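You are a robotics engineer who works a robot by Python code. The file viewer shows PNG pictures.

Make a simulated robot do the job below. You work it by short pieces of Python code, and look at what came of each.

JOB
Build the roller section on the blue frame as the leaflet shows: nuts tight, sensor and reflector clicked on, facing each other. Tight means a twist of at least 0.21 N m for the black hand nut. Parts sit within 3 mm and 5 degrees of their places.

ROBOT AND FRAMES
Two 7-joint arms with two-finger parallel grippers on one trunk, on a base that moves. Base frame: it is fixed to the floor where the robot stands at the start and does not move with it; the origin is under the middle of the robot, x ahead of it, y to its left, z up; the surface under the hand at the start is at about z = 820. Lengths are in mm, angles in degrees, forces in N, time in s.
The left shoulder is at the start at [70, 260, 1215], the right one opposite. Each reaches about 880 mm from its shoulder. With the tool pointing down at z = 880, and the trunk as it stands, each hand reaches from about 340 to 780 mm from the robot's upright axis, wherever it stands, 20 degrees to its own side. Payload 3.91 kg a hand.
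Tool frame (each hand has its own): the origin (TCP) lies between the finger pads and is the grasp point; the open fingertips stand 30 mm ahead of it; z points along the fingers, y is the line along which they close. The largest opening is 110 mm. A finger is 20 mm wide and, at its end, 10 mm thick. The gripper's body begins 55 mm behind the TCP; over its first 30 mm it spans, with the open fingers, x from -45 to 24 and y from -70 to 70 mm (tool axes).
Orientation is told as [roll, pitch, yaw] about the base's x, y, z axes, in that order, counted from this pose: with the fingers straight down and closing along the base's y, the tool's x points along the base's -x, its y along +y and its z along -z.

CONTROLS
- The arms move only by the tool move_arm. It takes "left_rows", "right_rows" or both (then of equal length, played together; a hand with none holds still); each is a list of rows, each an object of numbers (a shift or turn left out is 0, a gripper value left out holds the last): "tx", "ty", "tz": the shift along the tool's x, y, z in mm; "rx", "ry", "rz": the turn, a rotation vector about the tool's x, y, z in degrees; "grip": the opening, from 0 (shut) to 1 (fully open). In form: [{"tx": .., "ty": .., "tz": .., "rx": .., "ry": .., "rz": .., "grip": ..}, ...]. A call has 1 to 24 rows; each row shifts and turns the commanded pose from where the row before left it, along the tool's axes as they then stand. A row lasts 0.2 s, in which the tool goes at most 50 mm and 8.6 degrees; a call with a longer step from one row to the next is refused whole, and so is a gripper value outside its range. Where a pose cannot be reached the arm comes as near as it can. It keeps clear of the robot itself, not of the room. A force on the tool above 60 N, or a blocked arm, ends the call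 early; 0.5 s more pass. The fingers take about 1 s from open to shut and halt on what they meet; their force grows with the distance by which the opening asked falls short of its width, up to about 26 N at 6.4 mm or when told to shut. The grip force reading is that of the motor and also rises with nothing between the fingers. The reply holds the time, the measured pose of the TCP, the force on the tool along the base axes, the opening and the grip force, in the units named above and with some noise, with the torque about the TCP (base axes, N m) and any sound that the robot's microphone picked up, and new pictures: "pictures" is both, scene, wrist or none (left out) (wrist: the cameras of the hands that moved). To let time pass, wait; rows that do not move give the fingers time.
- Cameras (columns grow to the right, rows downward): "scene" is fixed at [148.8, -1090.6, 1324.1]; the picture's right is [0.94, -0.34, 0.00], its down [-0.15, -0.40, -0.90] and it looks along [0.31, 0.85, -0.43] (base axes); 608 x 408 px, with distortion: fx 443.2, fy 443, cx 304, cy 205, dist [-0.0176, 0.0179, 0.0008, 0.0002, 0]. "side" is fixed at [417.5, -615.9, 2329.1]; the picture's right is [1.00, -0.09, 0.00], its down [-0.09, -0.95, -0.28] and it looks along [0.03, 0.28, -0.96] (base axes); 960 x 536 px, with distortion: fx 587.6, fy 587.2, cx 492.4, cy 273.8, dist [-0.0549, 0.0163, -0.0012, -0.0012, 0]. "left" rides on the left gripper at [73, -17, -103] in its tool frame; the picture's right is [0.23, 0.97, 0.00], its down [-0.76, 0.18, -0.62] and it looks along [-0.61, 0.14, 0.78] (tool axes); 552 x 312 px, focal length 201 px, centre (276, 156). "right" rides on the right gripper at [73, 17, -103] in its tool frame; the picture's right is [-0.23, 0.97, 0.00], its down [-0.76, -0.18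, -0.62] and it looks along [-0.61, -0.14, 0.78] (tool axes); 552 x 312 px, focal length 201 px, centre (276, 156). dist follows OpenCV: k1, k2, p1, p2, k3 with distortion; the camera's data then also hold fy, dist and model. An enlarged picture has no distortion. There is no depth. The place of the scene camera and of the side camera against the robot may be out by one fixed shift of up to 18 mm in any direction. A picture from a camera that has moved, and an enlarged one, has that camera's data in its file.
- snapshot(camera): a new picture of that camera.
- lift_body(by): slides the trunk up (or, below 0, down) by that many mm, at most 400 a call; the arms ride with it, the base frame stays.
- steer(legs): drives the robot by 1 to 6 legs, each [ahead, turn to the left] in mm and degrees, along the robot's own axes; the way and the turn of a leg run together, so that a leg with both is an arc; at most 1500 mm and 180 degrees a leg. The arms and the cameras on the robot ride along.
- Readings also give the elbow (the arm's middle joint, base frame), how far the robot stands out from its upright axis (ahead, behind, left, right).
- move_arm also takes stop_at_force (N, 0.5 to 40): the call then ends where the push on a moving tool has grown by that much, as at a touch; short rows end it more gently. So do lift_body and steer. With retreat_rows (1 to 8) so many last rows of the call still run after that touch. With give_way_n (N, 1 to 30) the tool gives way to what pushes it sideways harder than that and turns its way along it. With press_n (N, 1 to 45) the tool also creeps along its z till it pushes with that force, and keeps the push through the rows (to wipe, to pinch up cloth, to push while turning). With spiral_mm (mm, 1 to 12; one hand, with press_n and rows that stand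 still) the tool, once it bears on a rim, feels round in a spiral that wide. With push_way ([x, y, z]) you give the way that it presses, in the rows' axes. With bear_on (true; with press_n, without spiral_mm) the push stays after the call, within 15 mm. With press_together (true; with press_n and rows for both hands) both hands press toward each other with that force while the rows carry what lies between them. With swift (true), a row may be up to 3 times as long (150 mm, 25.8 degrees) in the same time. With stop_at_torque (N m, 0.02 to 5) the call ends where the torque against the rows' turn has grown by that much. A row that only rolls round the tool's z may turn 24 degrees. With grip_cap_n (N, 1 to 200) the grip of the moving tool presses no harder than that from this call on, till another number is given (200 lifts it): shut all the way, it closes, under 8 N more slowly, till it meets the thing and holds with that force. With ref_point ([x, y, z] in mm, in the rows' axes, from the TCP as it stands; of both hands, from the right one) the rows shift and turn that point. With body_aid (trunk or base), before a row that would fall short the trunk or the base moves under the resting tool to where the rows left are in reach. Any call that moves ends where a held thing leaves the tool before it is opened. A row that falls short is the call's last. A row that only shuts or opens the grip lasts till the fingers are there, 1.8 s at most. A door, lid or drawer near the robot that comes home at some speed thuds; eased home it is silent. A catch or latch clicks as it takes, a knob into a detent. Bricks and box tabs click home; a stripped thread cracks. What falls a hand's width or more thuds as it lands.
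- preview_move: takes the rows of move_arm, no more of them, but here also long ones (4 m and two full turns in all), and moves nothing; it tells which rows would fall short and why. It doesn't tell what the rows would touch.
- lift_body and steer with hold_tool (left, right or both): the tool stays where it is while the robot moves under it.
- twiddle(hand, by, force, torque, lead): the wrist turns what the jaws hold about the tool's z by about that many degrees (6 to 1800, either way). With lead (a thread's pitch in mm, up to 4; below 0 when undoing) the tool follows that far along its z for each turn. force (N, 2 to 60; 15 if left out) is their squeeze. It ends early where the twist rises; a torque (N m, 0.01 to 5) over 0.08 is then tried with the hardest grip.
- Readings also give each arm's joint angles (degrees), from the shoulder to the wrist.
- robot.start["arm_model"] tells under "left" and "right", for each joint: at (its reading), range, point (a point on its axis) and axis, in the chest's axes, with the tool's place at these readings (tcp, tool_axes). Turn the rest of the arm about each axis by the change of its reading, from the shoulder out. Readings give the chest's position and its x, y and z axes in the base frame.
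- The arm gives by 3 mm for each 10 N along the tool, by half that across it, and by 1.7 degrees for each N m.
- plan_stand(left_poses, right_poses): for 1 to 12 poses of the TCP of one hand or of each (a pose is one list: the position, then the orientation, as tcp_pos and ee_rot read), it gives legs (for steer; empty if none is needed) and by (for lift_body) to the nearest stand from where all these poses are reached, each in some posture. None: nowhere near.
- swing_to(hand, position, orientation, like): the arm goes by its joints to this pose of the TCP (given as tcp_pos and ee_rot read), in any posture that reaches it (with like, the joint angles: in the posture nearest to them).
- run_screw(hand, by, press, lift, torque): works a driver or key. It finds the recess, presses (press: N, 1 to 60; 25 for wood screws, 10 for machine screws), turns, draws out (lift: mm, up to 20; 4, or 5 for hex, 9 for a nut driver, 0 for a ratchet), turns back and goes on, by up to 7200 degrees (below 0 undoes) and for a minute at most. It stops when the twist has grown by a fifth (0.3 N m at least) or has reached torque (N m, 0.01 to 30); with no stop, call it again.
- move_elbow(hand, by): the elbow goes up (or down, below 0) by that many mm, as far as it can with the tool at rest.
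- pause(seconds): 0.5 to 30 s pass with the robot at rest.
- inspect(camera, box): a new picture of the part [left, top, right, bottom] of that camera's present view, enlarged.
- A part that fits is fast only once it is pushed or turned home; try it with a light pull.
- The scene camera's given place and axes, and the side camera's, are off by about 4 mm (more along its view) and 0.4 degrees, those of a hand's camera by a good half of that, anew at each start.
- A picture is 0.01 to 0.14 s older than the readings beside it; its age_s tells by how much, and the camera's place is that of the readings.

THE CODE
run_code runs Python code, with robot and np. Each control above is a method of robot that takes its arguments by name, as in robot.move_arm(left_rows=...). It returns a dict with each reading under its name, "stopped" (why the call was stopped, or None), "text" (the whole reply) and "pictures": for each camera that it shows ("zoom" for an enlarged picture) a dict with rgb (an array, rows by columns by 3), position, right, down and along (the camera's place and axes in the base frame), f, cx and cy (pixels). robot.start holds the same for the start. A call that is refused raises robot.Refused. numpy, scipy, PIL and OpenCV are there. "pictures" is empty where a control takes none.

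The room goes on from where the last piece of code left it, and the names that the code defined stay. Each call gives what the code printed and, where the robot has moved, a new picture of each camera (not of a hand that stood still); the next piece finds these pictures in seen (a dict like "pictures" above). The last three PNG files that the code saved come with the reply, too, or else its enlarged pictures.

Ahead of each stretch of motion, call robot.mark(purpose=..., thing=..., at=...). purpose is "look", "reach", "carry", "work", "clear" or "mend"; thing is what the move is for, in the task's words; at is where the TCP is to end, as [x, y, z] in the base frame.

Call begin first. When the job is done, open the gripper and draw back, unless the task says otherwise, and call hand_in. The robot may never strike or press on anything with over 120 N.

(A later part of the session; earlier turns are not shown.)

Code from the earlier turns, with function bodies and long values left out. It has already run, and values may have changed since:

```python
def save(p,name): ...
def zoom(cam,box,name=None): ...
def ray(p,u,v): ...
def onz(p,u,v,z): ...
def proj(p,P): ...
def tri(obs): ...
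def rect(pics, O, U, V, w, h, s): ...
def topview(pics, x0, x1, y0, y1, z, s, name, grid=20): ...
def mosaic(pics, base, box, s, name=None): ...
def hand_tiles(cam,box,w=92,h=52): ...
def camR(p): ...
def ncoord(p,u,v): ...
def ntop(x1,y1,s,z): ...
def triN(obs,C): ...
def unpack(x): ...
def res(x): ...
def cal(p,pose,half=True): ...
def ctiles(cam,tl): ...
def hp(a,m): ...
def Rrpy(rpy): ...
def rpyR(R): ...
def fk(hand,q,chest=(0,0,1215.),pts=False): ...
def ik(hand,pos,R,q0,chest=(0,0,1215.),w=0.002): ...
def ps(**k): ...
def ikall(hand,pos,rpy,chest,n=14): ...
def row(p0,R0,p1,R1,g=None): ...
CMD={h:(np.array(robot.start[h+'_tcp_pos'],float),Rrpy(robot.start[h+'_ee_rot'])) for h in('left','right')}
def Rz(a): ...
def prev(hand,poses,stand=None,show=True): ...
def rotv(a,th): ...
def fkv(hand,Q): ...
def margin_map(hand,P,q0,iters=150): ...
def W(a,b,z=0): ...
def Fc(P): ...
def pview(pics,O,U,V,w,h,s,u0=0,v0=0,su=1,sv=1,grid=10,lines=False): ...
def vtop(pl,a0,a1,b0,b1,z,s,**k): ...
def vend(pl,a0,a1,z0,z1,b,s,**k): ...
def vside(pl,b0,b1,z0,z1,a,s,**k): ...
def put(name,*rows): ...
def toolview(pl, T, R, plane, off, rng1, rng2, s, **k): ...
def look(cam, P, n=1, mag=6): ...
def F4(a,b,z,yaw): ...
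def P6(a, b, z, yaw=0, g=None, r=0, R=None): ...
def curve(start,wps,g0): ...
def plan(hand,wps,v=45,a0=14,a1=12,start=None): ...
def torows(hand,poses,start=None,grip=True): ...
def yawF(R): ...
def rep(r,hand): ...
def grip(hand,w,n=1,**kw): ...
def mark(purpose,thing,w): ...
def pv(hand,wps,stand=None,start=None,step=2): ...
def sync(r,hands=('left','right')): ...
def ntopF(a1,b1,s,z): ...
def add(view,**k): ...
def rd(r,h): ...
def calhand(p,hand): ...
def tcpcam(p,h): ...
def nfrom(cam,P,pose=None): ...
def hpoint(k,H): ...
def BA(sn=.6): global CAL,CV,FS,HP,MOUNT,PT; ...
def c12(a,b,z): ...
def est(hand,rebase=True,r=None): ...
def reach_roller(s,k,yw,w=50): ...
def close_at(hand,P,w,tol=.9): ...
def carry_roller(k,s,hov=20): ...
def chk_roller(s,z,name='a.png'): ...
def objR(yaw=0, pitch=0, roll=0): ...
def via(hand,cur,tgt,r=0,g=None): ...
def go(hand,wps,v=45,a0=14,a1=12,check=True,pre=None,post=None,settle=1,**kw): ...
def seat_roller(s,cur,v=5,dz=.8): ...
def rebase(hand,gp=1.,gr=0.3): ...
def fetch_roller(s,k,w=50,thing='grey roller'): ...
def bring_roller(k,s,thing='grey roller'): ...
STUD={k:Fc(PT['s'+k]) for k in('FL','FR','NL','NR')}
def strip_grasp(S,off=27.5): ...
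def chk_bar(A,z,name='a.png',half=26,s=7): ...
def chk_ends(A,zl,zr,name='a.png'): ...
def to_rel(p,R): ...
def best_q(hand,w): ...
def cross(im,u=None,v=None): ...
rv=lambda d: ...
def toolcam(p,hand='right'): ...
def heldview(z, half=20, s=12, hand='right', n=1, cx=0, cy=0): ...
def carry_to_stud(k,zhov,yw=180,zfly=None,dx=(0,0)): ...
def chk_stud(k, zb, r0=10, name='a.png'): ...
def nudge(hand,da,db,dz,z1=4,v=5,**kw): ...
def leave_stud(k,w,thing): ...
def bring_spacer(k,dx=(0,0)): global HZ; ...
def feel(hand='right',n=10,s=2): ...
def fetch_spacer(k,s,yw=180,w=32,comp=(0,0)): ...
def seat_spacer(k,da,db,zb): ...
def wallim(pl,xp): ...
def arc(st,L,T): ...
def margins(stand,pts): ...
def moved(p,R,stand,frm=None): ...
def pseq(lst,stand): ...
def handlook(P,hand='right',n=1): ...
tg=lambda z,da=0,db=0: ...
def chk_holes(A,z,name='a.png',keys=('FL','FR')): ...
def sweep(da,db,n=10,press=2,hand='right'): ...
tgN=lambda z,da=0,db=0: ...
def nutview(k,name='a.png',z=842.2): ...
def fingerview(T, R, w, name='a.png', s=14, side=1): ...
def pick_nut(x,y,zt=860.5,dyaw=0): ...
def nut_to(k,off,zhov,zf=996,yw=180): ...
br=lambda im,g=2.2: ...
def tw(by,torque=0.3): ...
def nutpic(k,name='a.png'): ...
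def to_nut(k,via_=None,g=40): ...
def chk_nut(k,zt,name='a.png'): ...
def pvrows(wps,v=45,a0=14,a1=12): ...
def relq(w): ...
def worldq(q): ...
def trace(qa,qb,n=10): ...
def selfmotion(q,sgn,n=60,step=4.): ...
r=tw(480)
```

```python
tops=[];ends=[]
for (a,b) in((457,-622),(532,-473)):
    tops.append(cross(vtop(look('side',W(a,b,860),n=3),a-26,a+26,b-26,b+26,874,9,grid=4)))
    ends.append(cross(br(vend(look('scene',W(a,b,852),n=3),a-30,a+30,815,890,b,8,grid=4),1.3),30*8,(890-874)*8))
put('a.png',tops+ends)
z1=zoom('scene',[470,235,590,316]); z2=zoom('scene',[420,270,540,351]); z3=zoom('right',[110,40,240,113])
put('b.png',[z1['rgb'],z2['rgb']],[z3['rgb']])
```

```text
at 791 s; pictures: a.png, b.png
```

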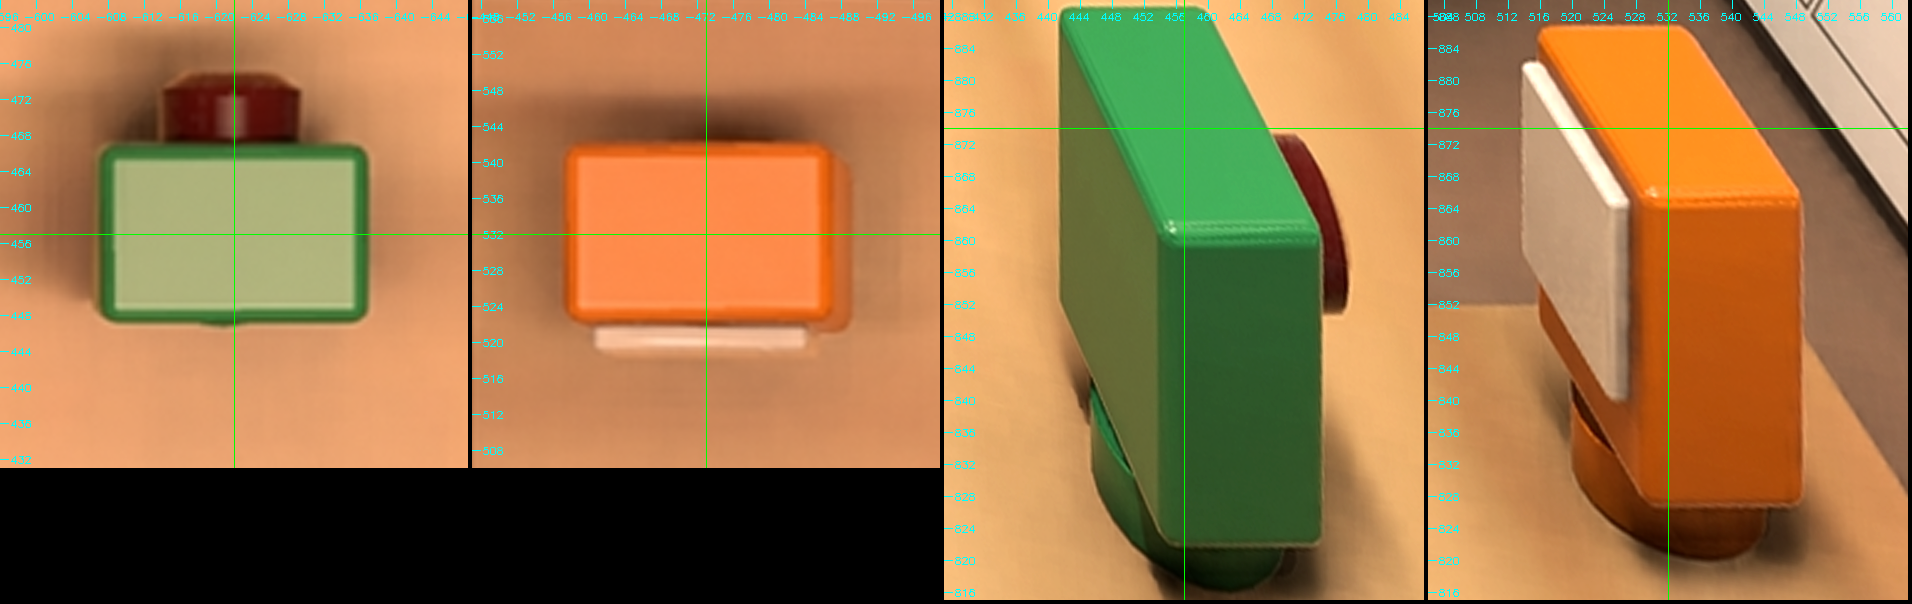

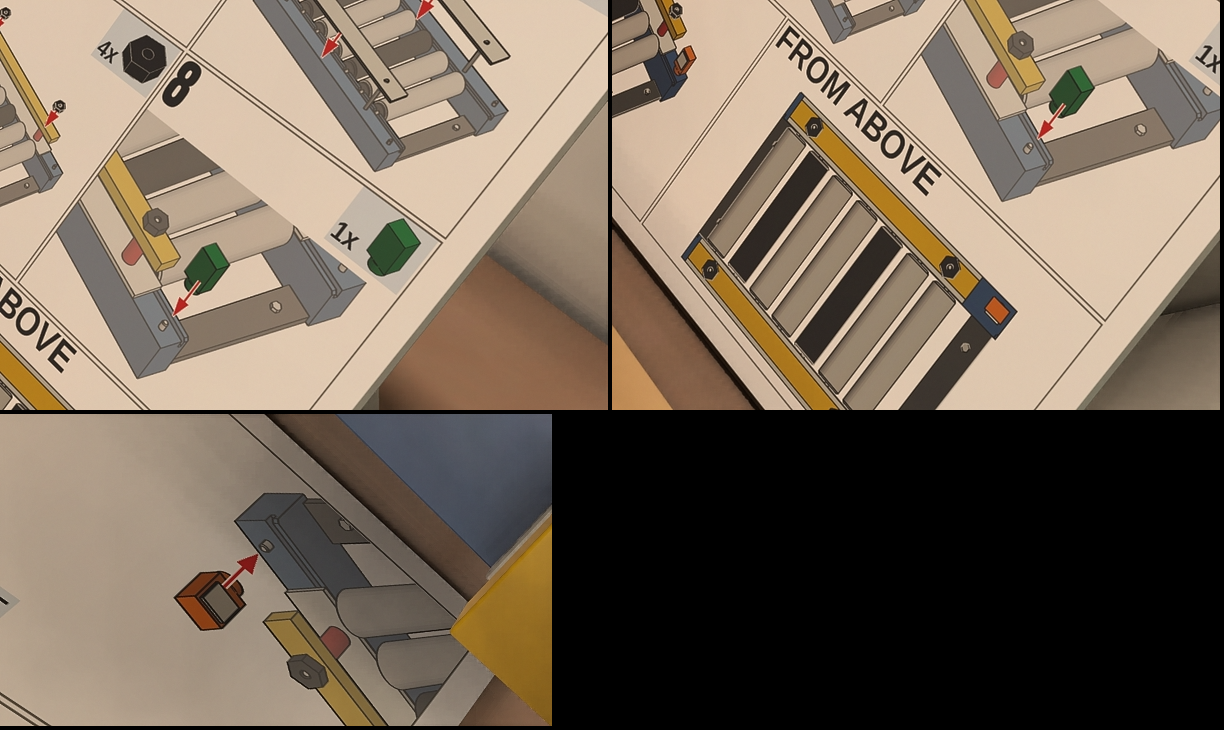

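```python
rebase('right',1,.6); p=Fc(CMD['right'][0]); SEN=(457.0,-622.0); ZS=876.7
mark('reach','sensor',P6(*SEN,878))
r=go('right',[P6(p[0],p[1],982,g=46,R=CMD['right'][1],r=8),P6(470,-520,975,160,g=46,r=60),P6(*SEN,945,180,g=46,r=14),P6(*SEN,918,180,g=46)])
def topview(a,b,z,name='a.png'):
    T,R=est('right',False)
    tl=handlook([W(a,b,z),W(a+10,b,z),W(a-10,b,z),W(a,b+12,z),W(a,b-12,z)])
    put(name,[cross(vtop(tl,a-24,a+24,b-24,b+24,z,14,grid=2)),heldview(T[2]-z,24,14)]); return T,R
T,R=topview(*SEN,ZS)
A,B,_=STUD['FR']
put('b.png',[cross(br(vend(look('scene',W(A,B,933),n=3),A-24,A+24,905,951,B,14,grid=2),1.6),None,(951-937.7)*14)]+[cross(vtop(look('side',W(a,b,875),n=3),a-30,a+30,b-28,b+48,878.4,8,grid=4),48*8,None) for a,b in((274.4,-350.2),(540.1,-350.4))])
```

```text
est [ 535.79 -261.42  959.43] [ 0.49  0.47 61.24] cam-read [-0.78  0.41  0.07] est-cmd [-0.39  0.21  0.03] [-0.01  0.07  0.07]
right t 795.6 at [ 459.04 -622.27  918.7 ] rot [   0.1     0.   -179.93] err [ 2.04 -0.27  0.7 ] F [0.2, -0.2, -0.7] M [0.01, -0.01, 0.01] w 45.9 0.1 q [64.5, 73.2, -109.5, 63.8, -46.6, 11.2, -76.0] chest z 1405.0
   ["right joints allow a turn about the tool's z of: [260.0, -110.0]"]
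  est [ 459.13 -621.58  918.84] [   0.05   -0.03 -179.91] cam-read [0.19 1.38 0.28] est-cmd [2.13 0.42 0.84] [   0.05   -0.03 -359.91]
at 796 s; pictures: scene, right, side, a.png, b.png
```

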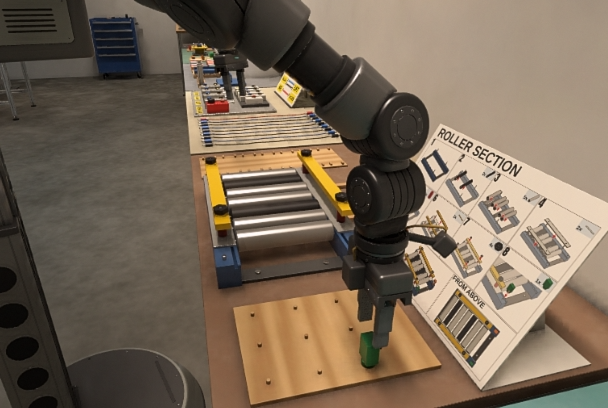

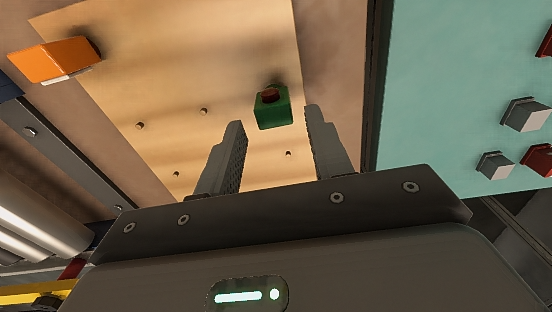

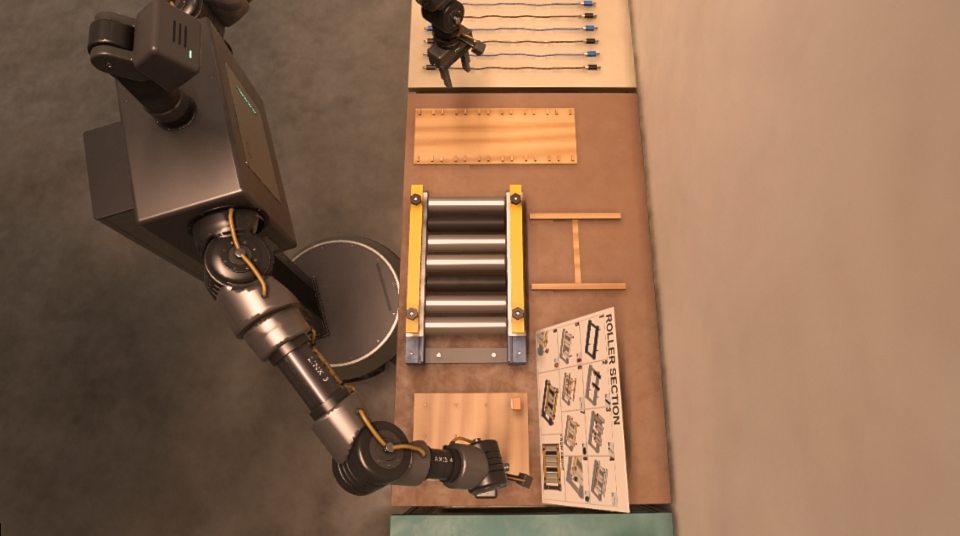

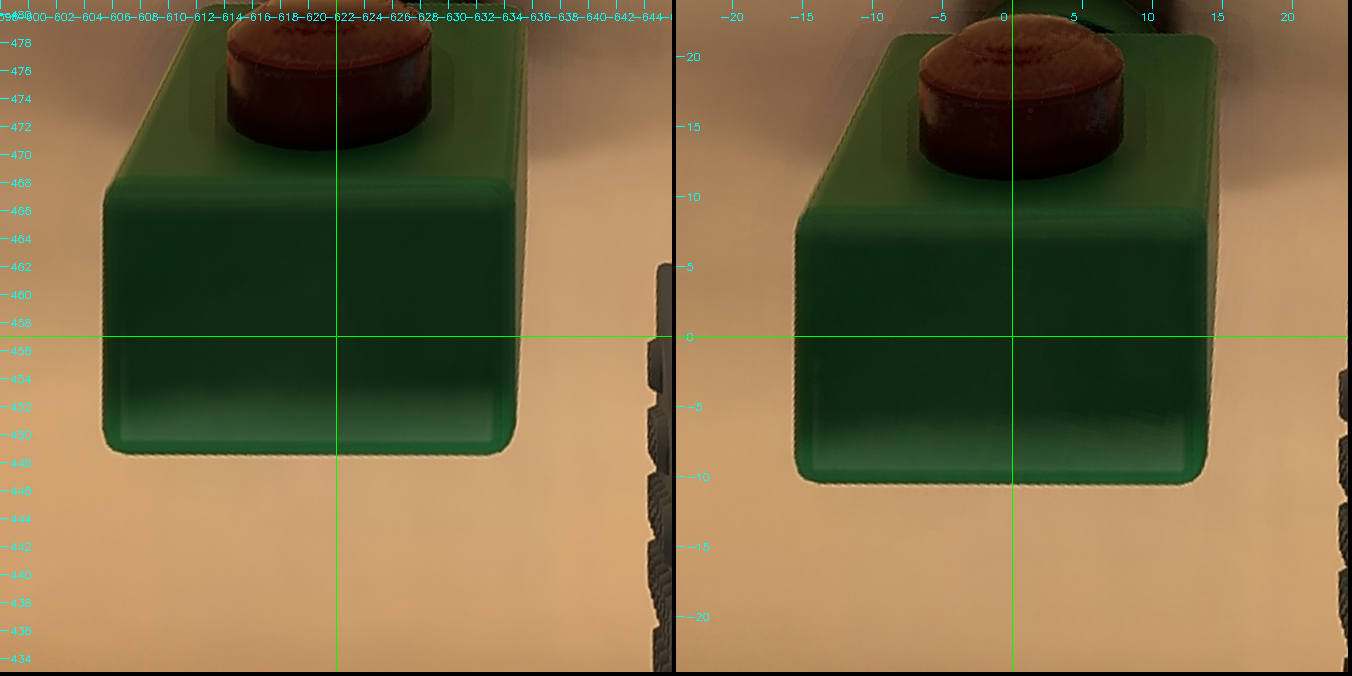

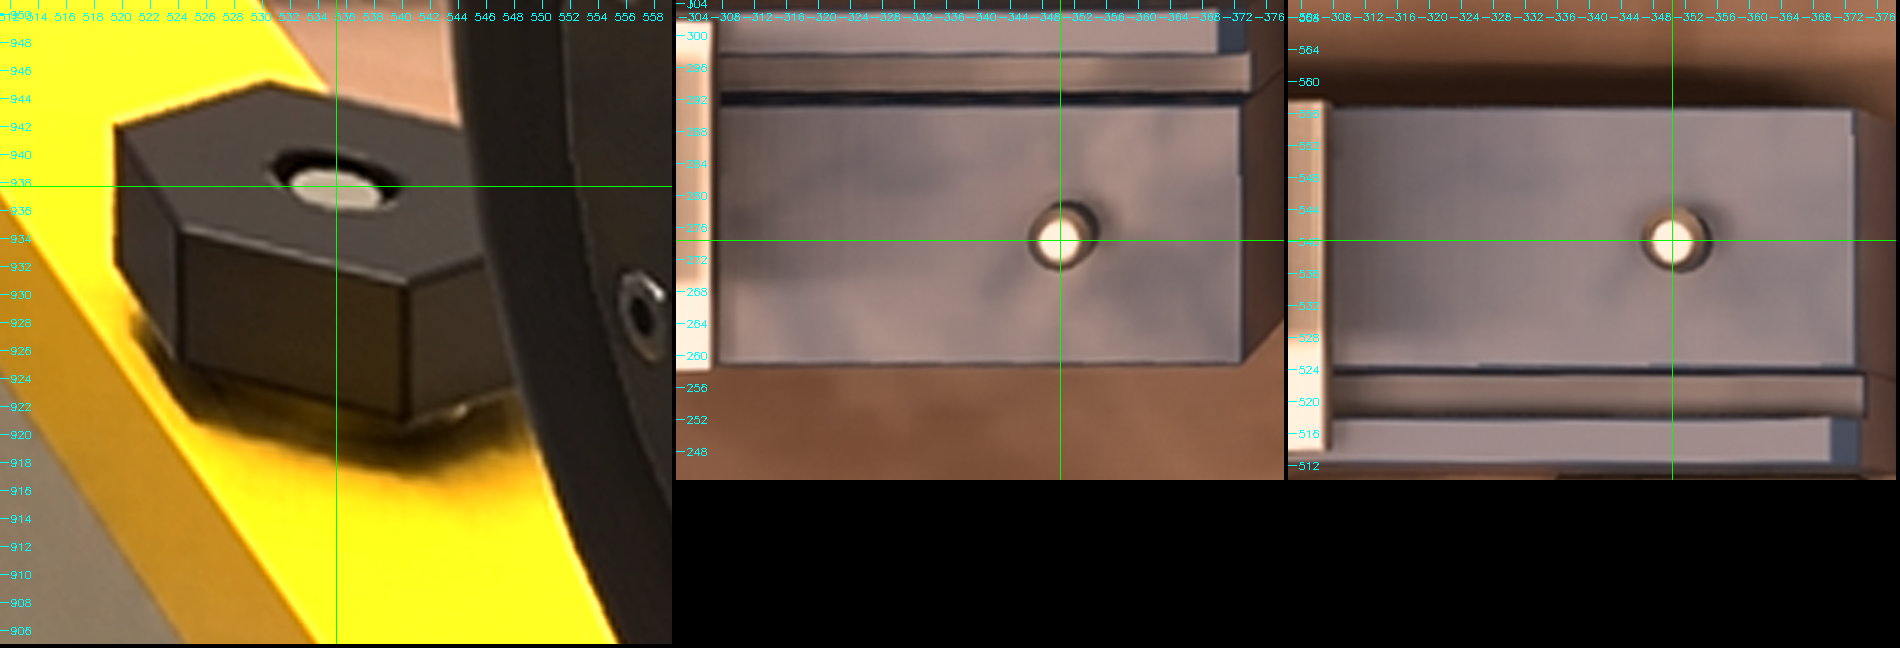

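```python
def pick_box(x,y,zt,ztop):
    T,R=est('right',False); Rc=CMD['right'][1]; CMD['right']=(T,Rc); q=T+R@[x,y,0]
    r=go('right',[dict(p=np.array([q[0],q[1],T[2]-8]),R=Rc,g=None,r=3),dict(p=np.array([q[0],q[1],zt]),R=Rc,g=None,r=0)],v=14,a0=8,a1=6,post=0)
    T,R=est('right',False); put('a.png',br(heldview(T[2]-ztop,24,14,n=2),1.6)); return T,R
ZS=876.0
T,R=pick_box(-0.8,-0.6,877,ZS)
```

```text
est [ 459.13 -621.58  918.84] [   0.05   -0.03 -179.91] cam-read [0.19 1.38 0.28] est-cmd [2.13 0.42 0.84] [   0.05   -0.03 -359.91]
right t 797.6 at [ 456.74 -622.37  876.3 ] rot [   0.1     0.   -179.93] err [-1.59 -1.39 -0.7 ] F [0.7, 0.2, 0.6] M [0.0, -0.02, 0.0] w 29.1 25.7 q [57.6, 68.3, -109.6, 56.8, -40.3, 14.3, -74.9] chest z 1405.0
   ['left_mean force: [-0.14, -0.07, 0.08]', 'right_mean force: [0.11, -0.1, 0.52]', "right joints allow a turn about the tool's z of: [360.0, -110.0]"]
  est [ 456.78 -622.24  876.58] [   0.05    0.02 -179.96] cam-read [0.09 0.26 0.56] est-cmd [-1.55 -1.26 -0.42] [   0.05    0.02 -359.96]
at 798 s; pictures: scene, right, side, a.png
```

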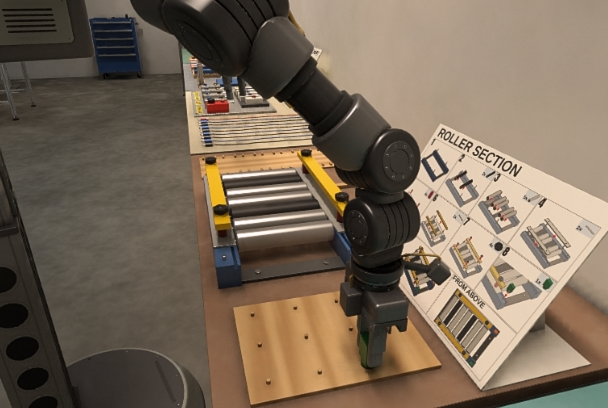

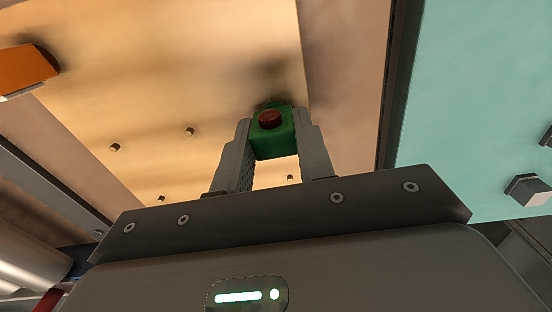

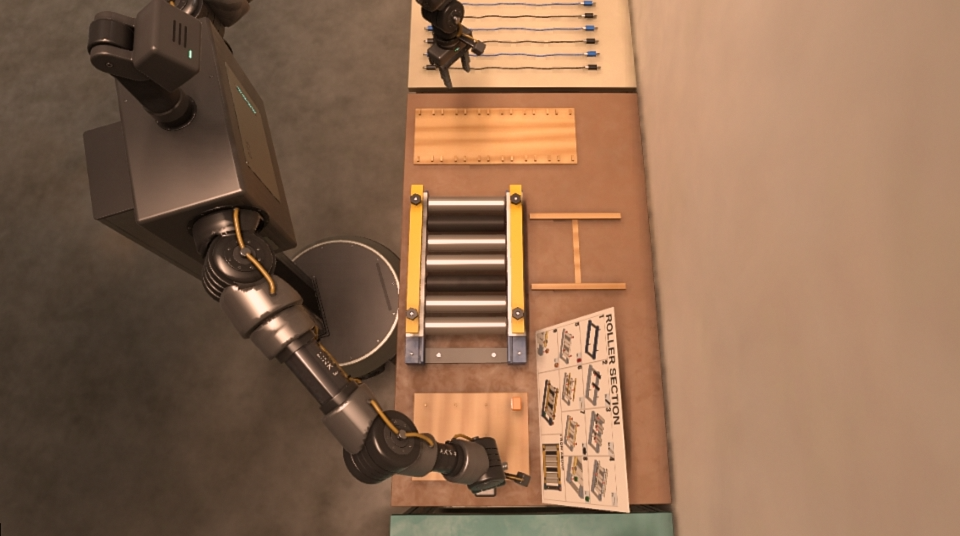

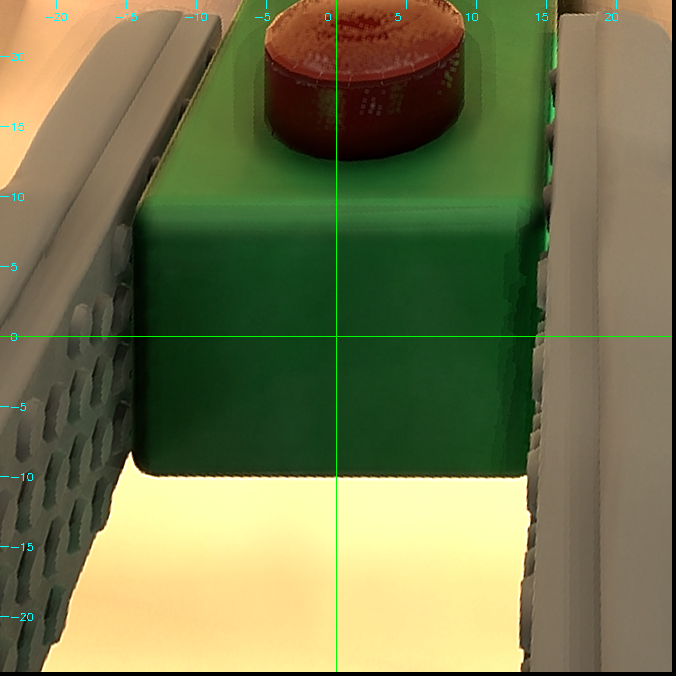

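```python
CMD['right']=(T,CMD['right'][1]); FB=T[2]-828.2; p=Fc(T); PN=(274.4,-350.2); PF=(540.1,-350.4)
mark('carry','sensor',P6(*PN,870+FB))
r=go('right',[P6(p[0],p[1],925,180,r=28),P6(PN[0],PN[1],962,180,r=16),P6(*PN,882.8+FB,180)])
def chk_pin(P,endb,name='a.png'):
    T,R=est('right',False); A,B=P; zb=T[2]-FB
    sc=cross(br(vend(look('scene',W(A,B,zb+5),n=3),A-22,A+22,858,910,B,14,grid=2),1.4),None,(910-zb)*14)
    te=handlook([W(A+5,endb,870)],n=2); tl=handlook([W(A,B,T[2]),W(A+8,B,T[2]),W(A-8,B,T[2])])
    put(name,[sc,cross(br(vtop(tl,A-18,A+18,B-18,B+18,T[2]-0.6,14,grid=2),1.6)),cross(br(vtop(te,A-20,A+20,endb-10,endb+10,870,14,grid=2),1.4)),cross(vtop(look('side',W(A,B,T[2]),n=2),A-25,A+25,B-35,B+25,T[2],7,grid=5),25*7,None)])
    return T,R
T,R=chk_pin(PN,-372.0)
```

```text
right t 800.5 at [ 274.05 -349.97  931.  ] rot [   0.1     0.   -179.93] err [-0.35  0.23 -0.18] F [0.4, 0.4, -0.8] M [-0.04, 0.03, 0.0] w 29.2 26.0 q [62.7, 66.3, -113.1, 127.2, -54.0, -36.2, -21.2] chest z 1405.4
   ["right joints allow a turn about the tool's z of: [190.0, -150.0]"]
  est [ 274.68 -349.51  930.71] [   0.03   -0.   -179.96] cam-read [ 1.26  0.92 -0.58] est-cmd [ 0.28  0.69 -0.47] [   0.03   -0.   -359.96]
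at 801 s; pictures: scene, right, side, a.png
```

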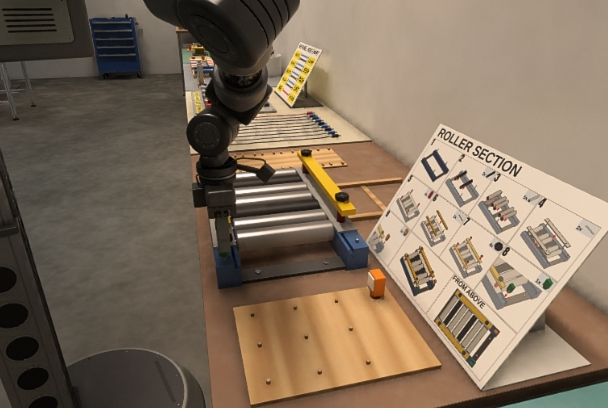

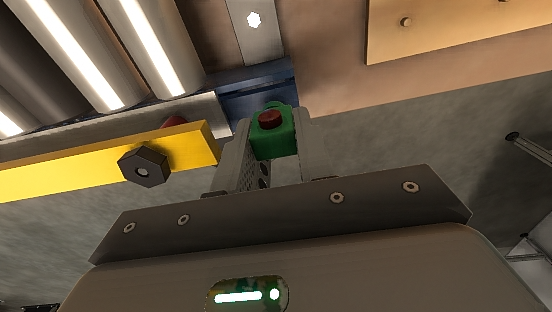

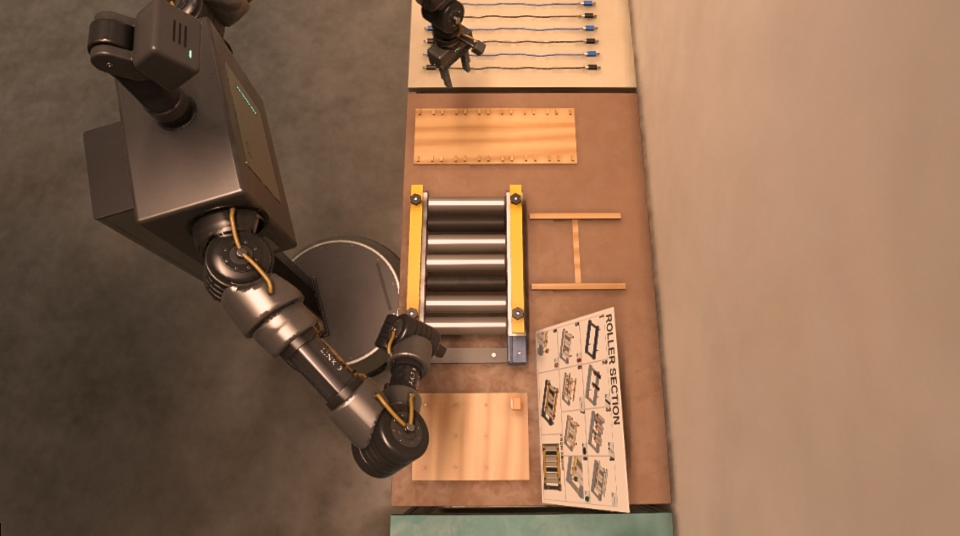

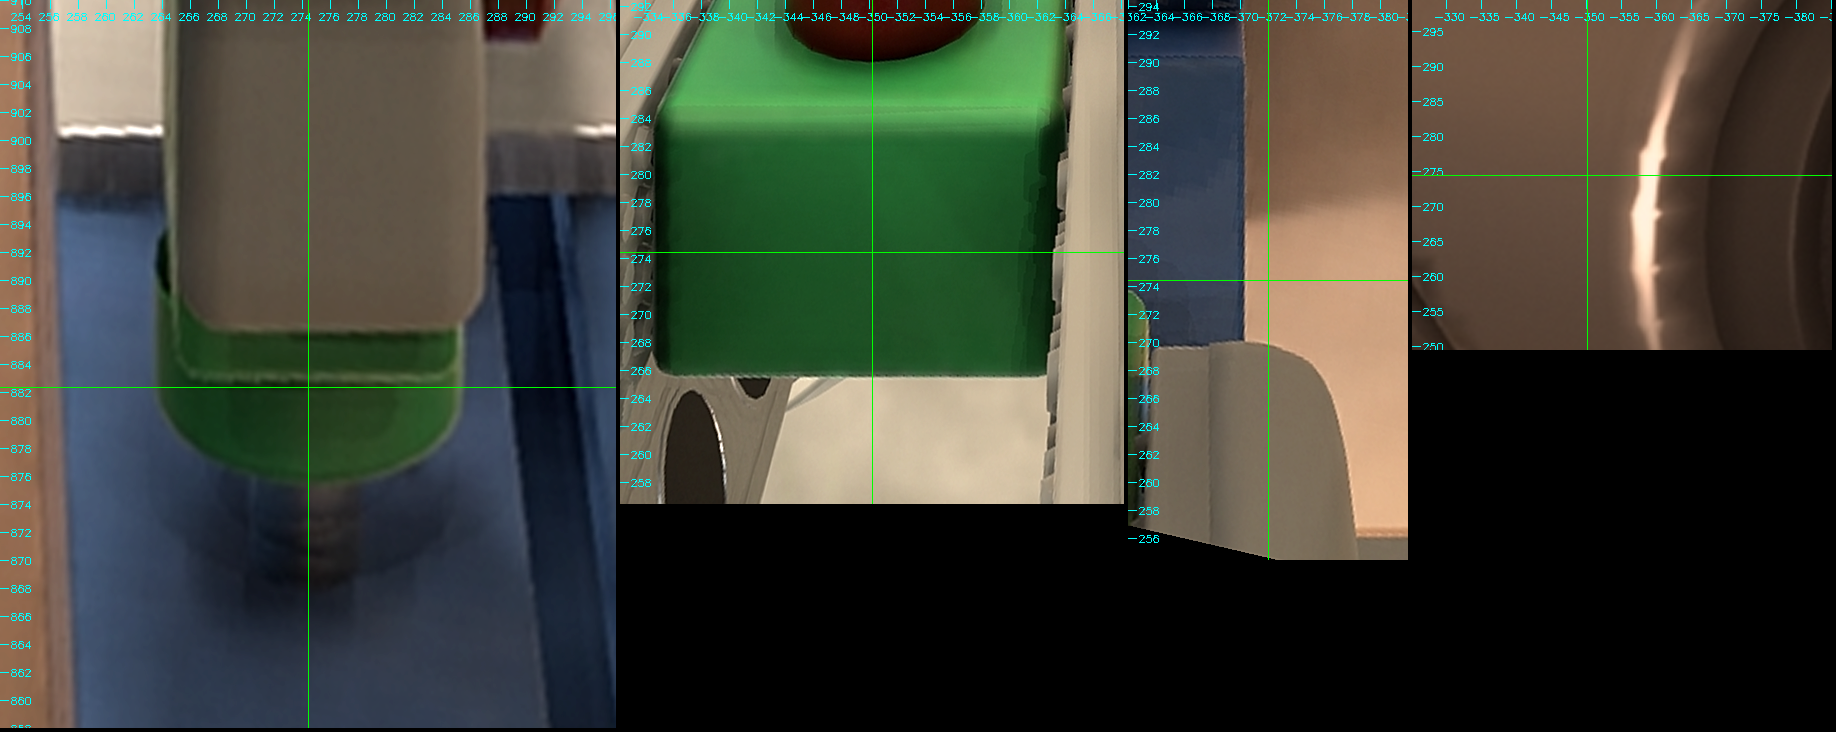

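```python
CMD['right']=(T,CMD['right'][1])
r=nudge('right',0,0.7,-14,z1=2,v=2.5,stop_at_force=6)
T,R=chk_pin(PN,-372.0)
```

```text
right t 802.1 at [ 274.61 -349.52  918.4 ] rot [   0.      0.2  -179.93] err [-0.07 -0.71  1.69] F [1.7, 0.5, 2.9] M [-0.01, -0.08, 0.0] w 29.2 26.5 q [60.7, 65.7, -113.1, 125.3, -51.4, -37.0, -23.4] chest z 1405.5
   ["right joints allow a turn about the tool's z of: [190.0, -150.0]", 'heard: snap']
  est [ 274.54 -348.97  918.61] [  -0.05    0.18 -179.97] cam-read [-0.14  1.12  0.42] est-cmd [-0.14 -0.15  1.9 ] [  -0.05    0.18 -359.97]
at 802 s; pictures: scene, right, side, a.png
```

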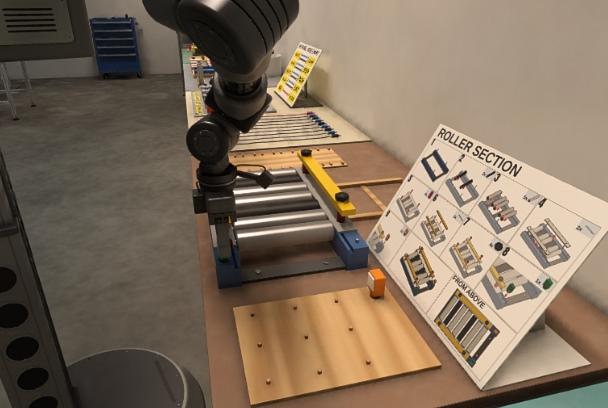

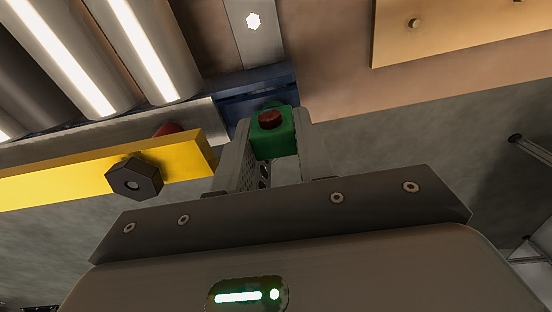

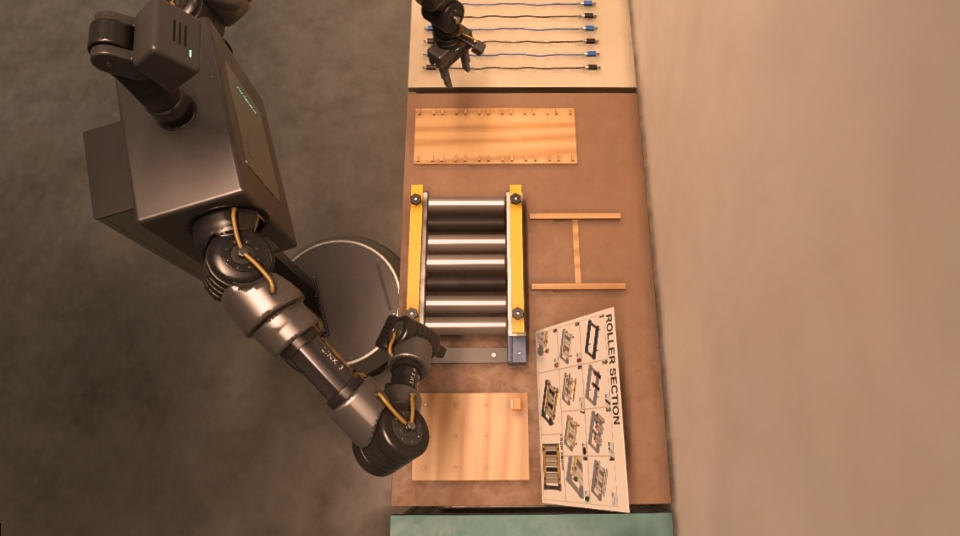

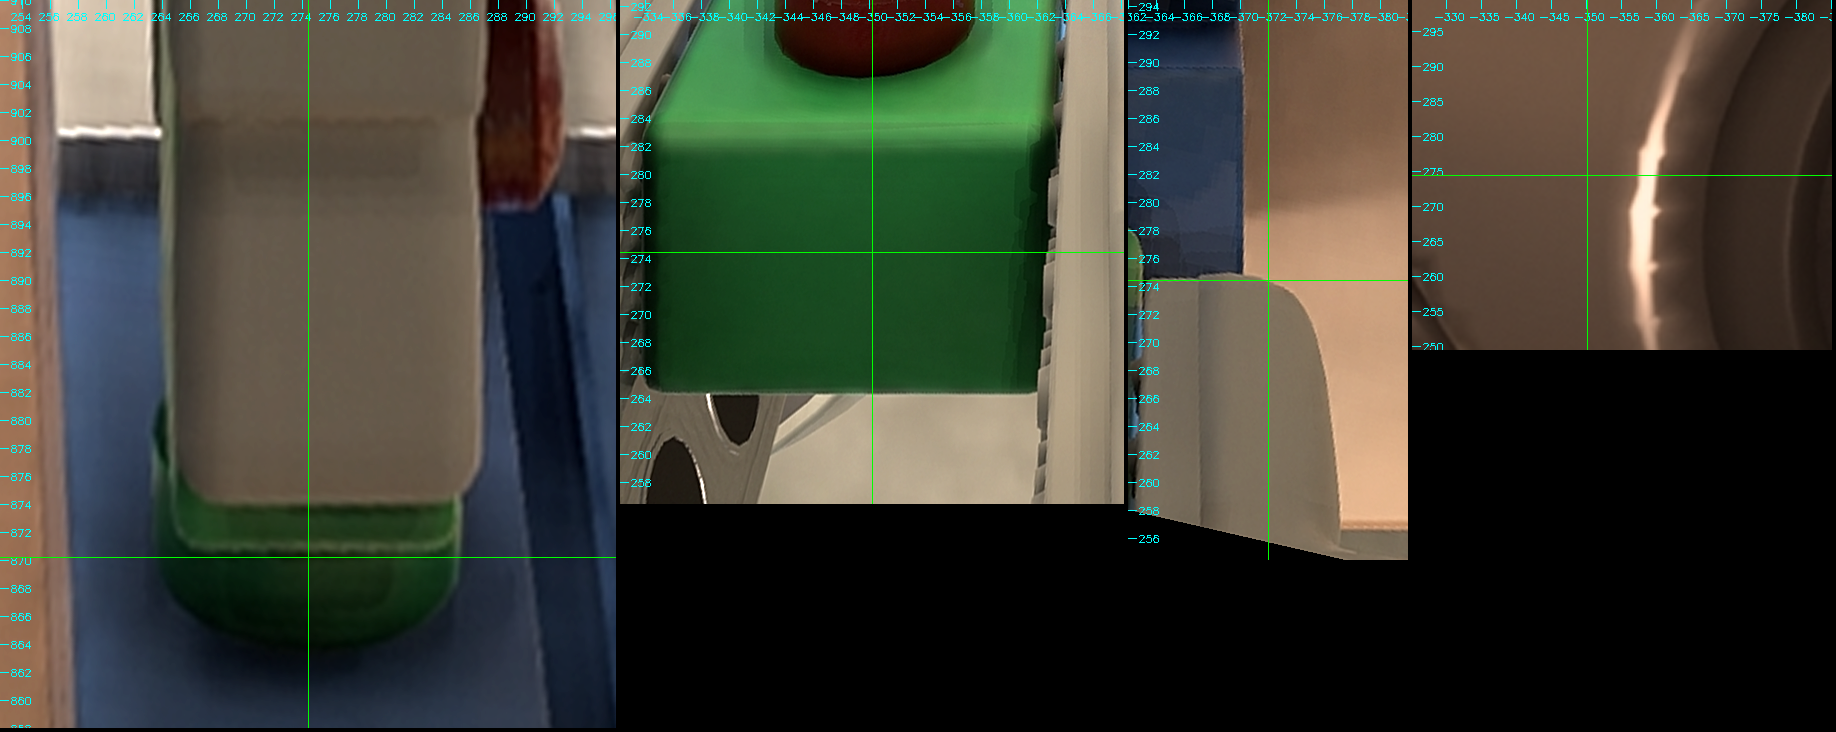

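```python
mark('work','sensor',P6(*PN,918.3))
def zrows(lst):
    r=robot.move_arm(right_rows=[dict(tz=float(x)) for x in lst]); rep(r,'right'); p,Rc=CMD['right']; CMD['right']=(p+Rc[:,2]*sum(lst),Rc); return r
r=zrows([.8,.7,0,0,0])
r=zrows([-1.5,-1.5,-1,-.6,0,0,0,0])
T,R=chk_pin(PN,-372.0)
```

```text
right t 803.2 at [ 274.61 -349.52  918.4 ] rot [   0.      0.3  -179.93] err [-0.07 -0.71  1.69] F [3.1, -0.5, 9.4] M [-0.03, -0.12, 0.03] w 29.2 26.2 q [60.6, 65.7, -113.0, 125.3, -51.4, -37.0, -23.4] chest z 1404.2
   ['left_mean force: [0.07, 0.1, -0.2]', 'right_mean force: [2.78, -0.28, 9.56]', "right joints allow a turn about the tool's z of: [190.0, -150.0]"]
right t 804.9 at [ 274.71 -349.51  918.4 ] rot [   0.      0.2  -179.93] err [ 0.03 -0.7   3.19] F [2.8, -0.1, -5.4] M [0.02, -0.13, -0.05] w 29.2 25.9 q [60.7, 65.6, -113.0, 125.5, -51.7, -37.1, -23.0] chest z 1404.0
   ['left_mean force: [0.02, -0.22, -0.1]', 'right_mean force: [1.91, 0.09, -5.74]', "right joints allow a turn about the tool's z of: [190.0, -150.0]"]
  est [ 274.58 -348.97  918.62] [  -0.04    0.17 -179.97] cam-read [-0.27  1.09  0.45] est-cmd [-0.11 -0.15 -1.19] [  -0.04    0.17 -359.97]
at 805 s; pictures: scene, side, a.png
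```

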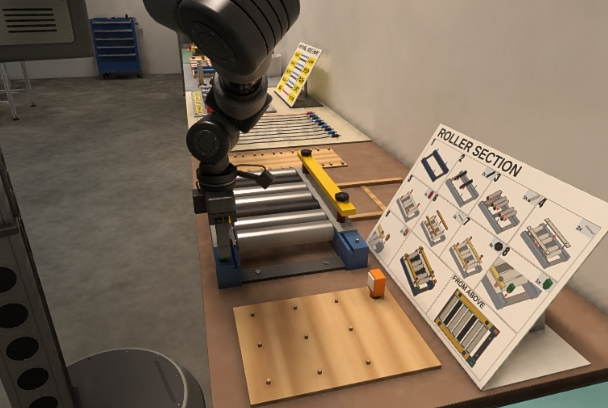

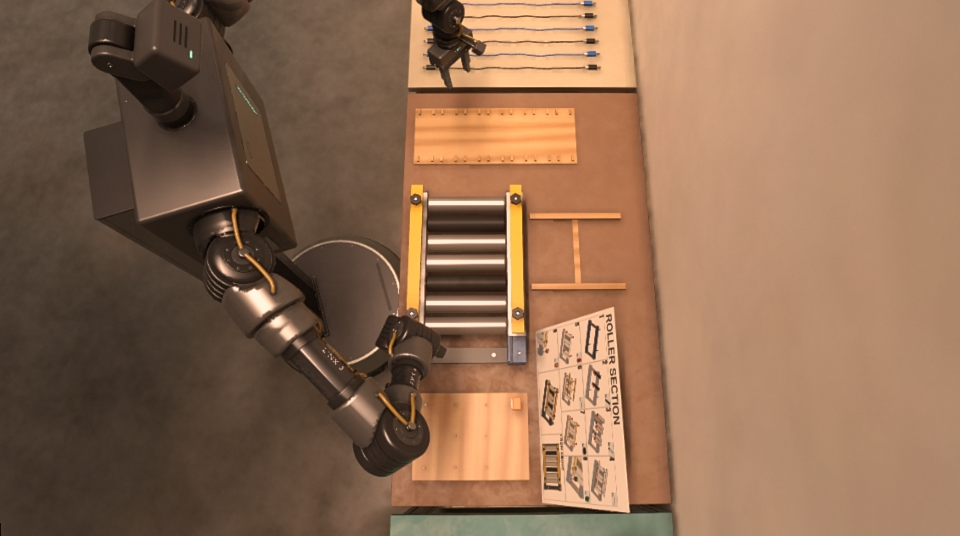

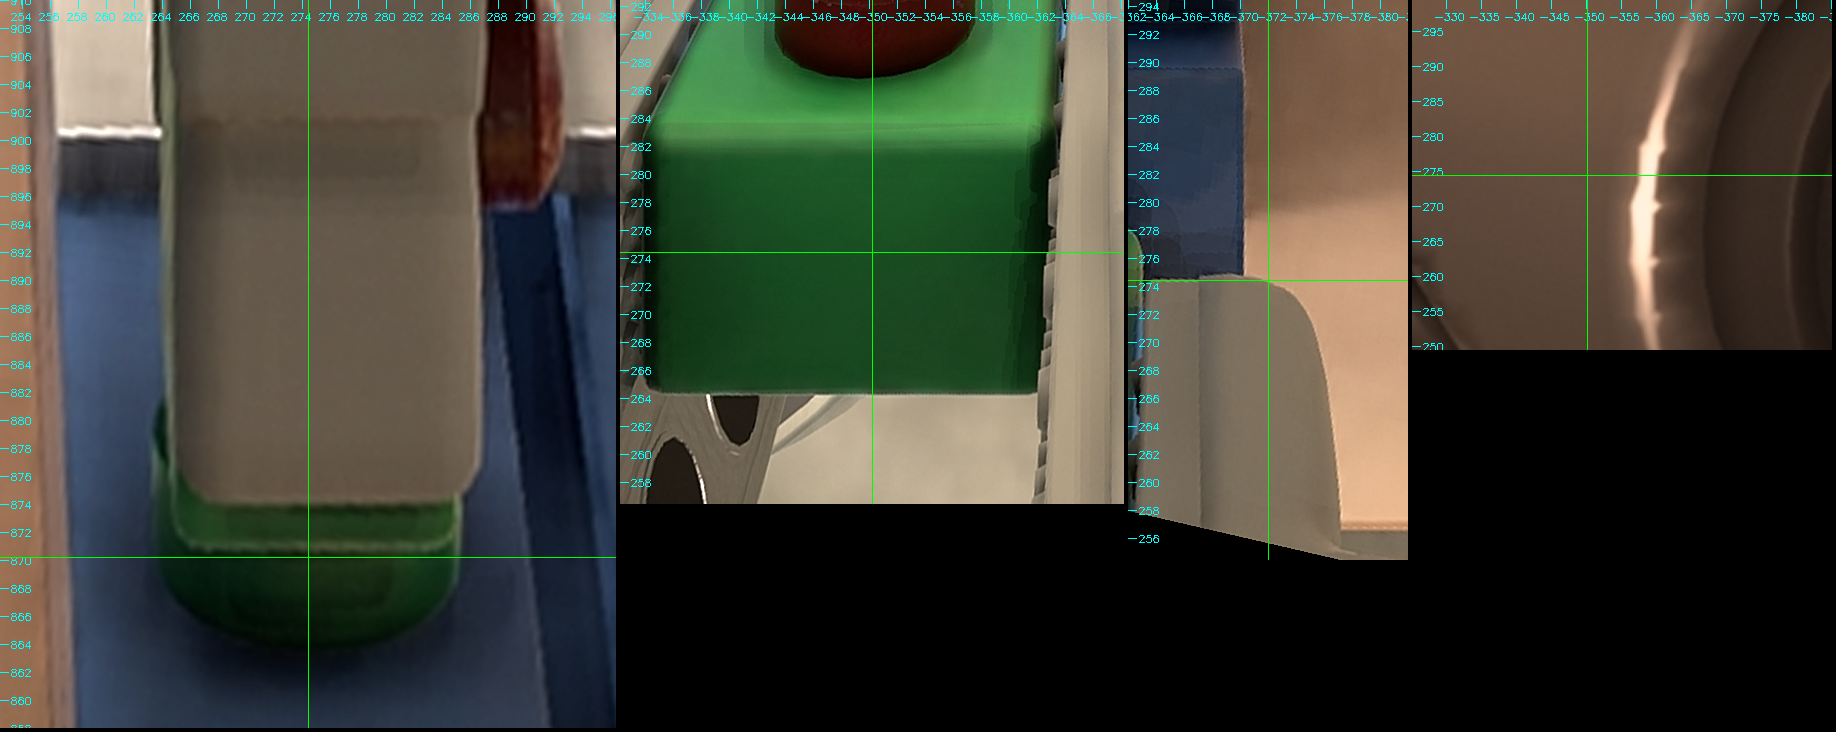

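```python
mark('clear','sensor',P6(*PN,962)); grip('right',40); rebase('right',1,.6); p=Fc(CMD['right'][0]); REF=(532.0,-472.5)
mark('reach','reflector',P6(*REF,877))
r=go('right',[P6(p[0],p[1],970,180,g=40,r=14),P6(*REF,950,180,g=46,r=16),P6(*REF,918,180,g=46)])
T,R=topview(*REF,876.0)
put('b.png',[cross(vtop(look('side',W(*PN,918),n=3),PN[0]-25,PN[0]+25,PN[1]-25,PN[1]+25,918,12,grid=5)),cross(br(vend(look('scene',W(*PN,895),n=3),PN[0]-25,PN[0]+25,858,935,PN[1],8,grid=5),1.3))])
```

```text
right t 806.5 at [ 274.61 -349.52  918.2 ] rot [  0.     0.2  179.97] err [-0.07 -0.71 -1.61] F [0.0, 0.3, 0.8] M [-0.02, -0.01, 0.04] w 40.1 0.0 q [60.6, 65.6, -112.9, 125.3, -51.6, -37.1, -23.1] chest z 1404.5
   ['left_mean force: [0.06, -0.22, -0.19]', 'right_mean force: [0.82, -0.66, -0.43]', "right joints allow a turn about the tool's z of: [190.0, -150.0]"]
  est [ 274.47 -348.94  918.44] [ -0.03   0.2  179.97] cam-read [-0.28  1.17  0.47] est-cmd [-0.21 -0.12 -1.37] [-0.03  0.2  -0.03]
right t 809.2 at [ 532.2  -473.27  917.4 ] rot [  -0.1    -0.3  -179.93] err [ 0.2  -0.77 -0.6 ] F [0.4, -0.4, -0.6] M [-0.02, 0.01, -0.02] w 45.3 0.0 q [69.8, 58.6, -107.4, 65.2, -54.3, 4.3, -62.7] chest z 1404.9
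   ["right joints allow a turn about the tool's z of: [250.0, -120.0]"]
  est [ 531.6  -473.15  918.04] [  -0.06   -0.3  -179.96] cam-read [-1.21  0.24  1.29] est-cmd [-0.4  -0.65  0.04] [  -0.06   -0.3  -359.96]
at 809 s; pictures: scene, right, side, a.png, b.png
```

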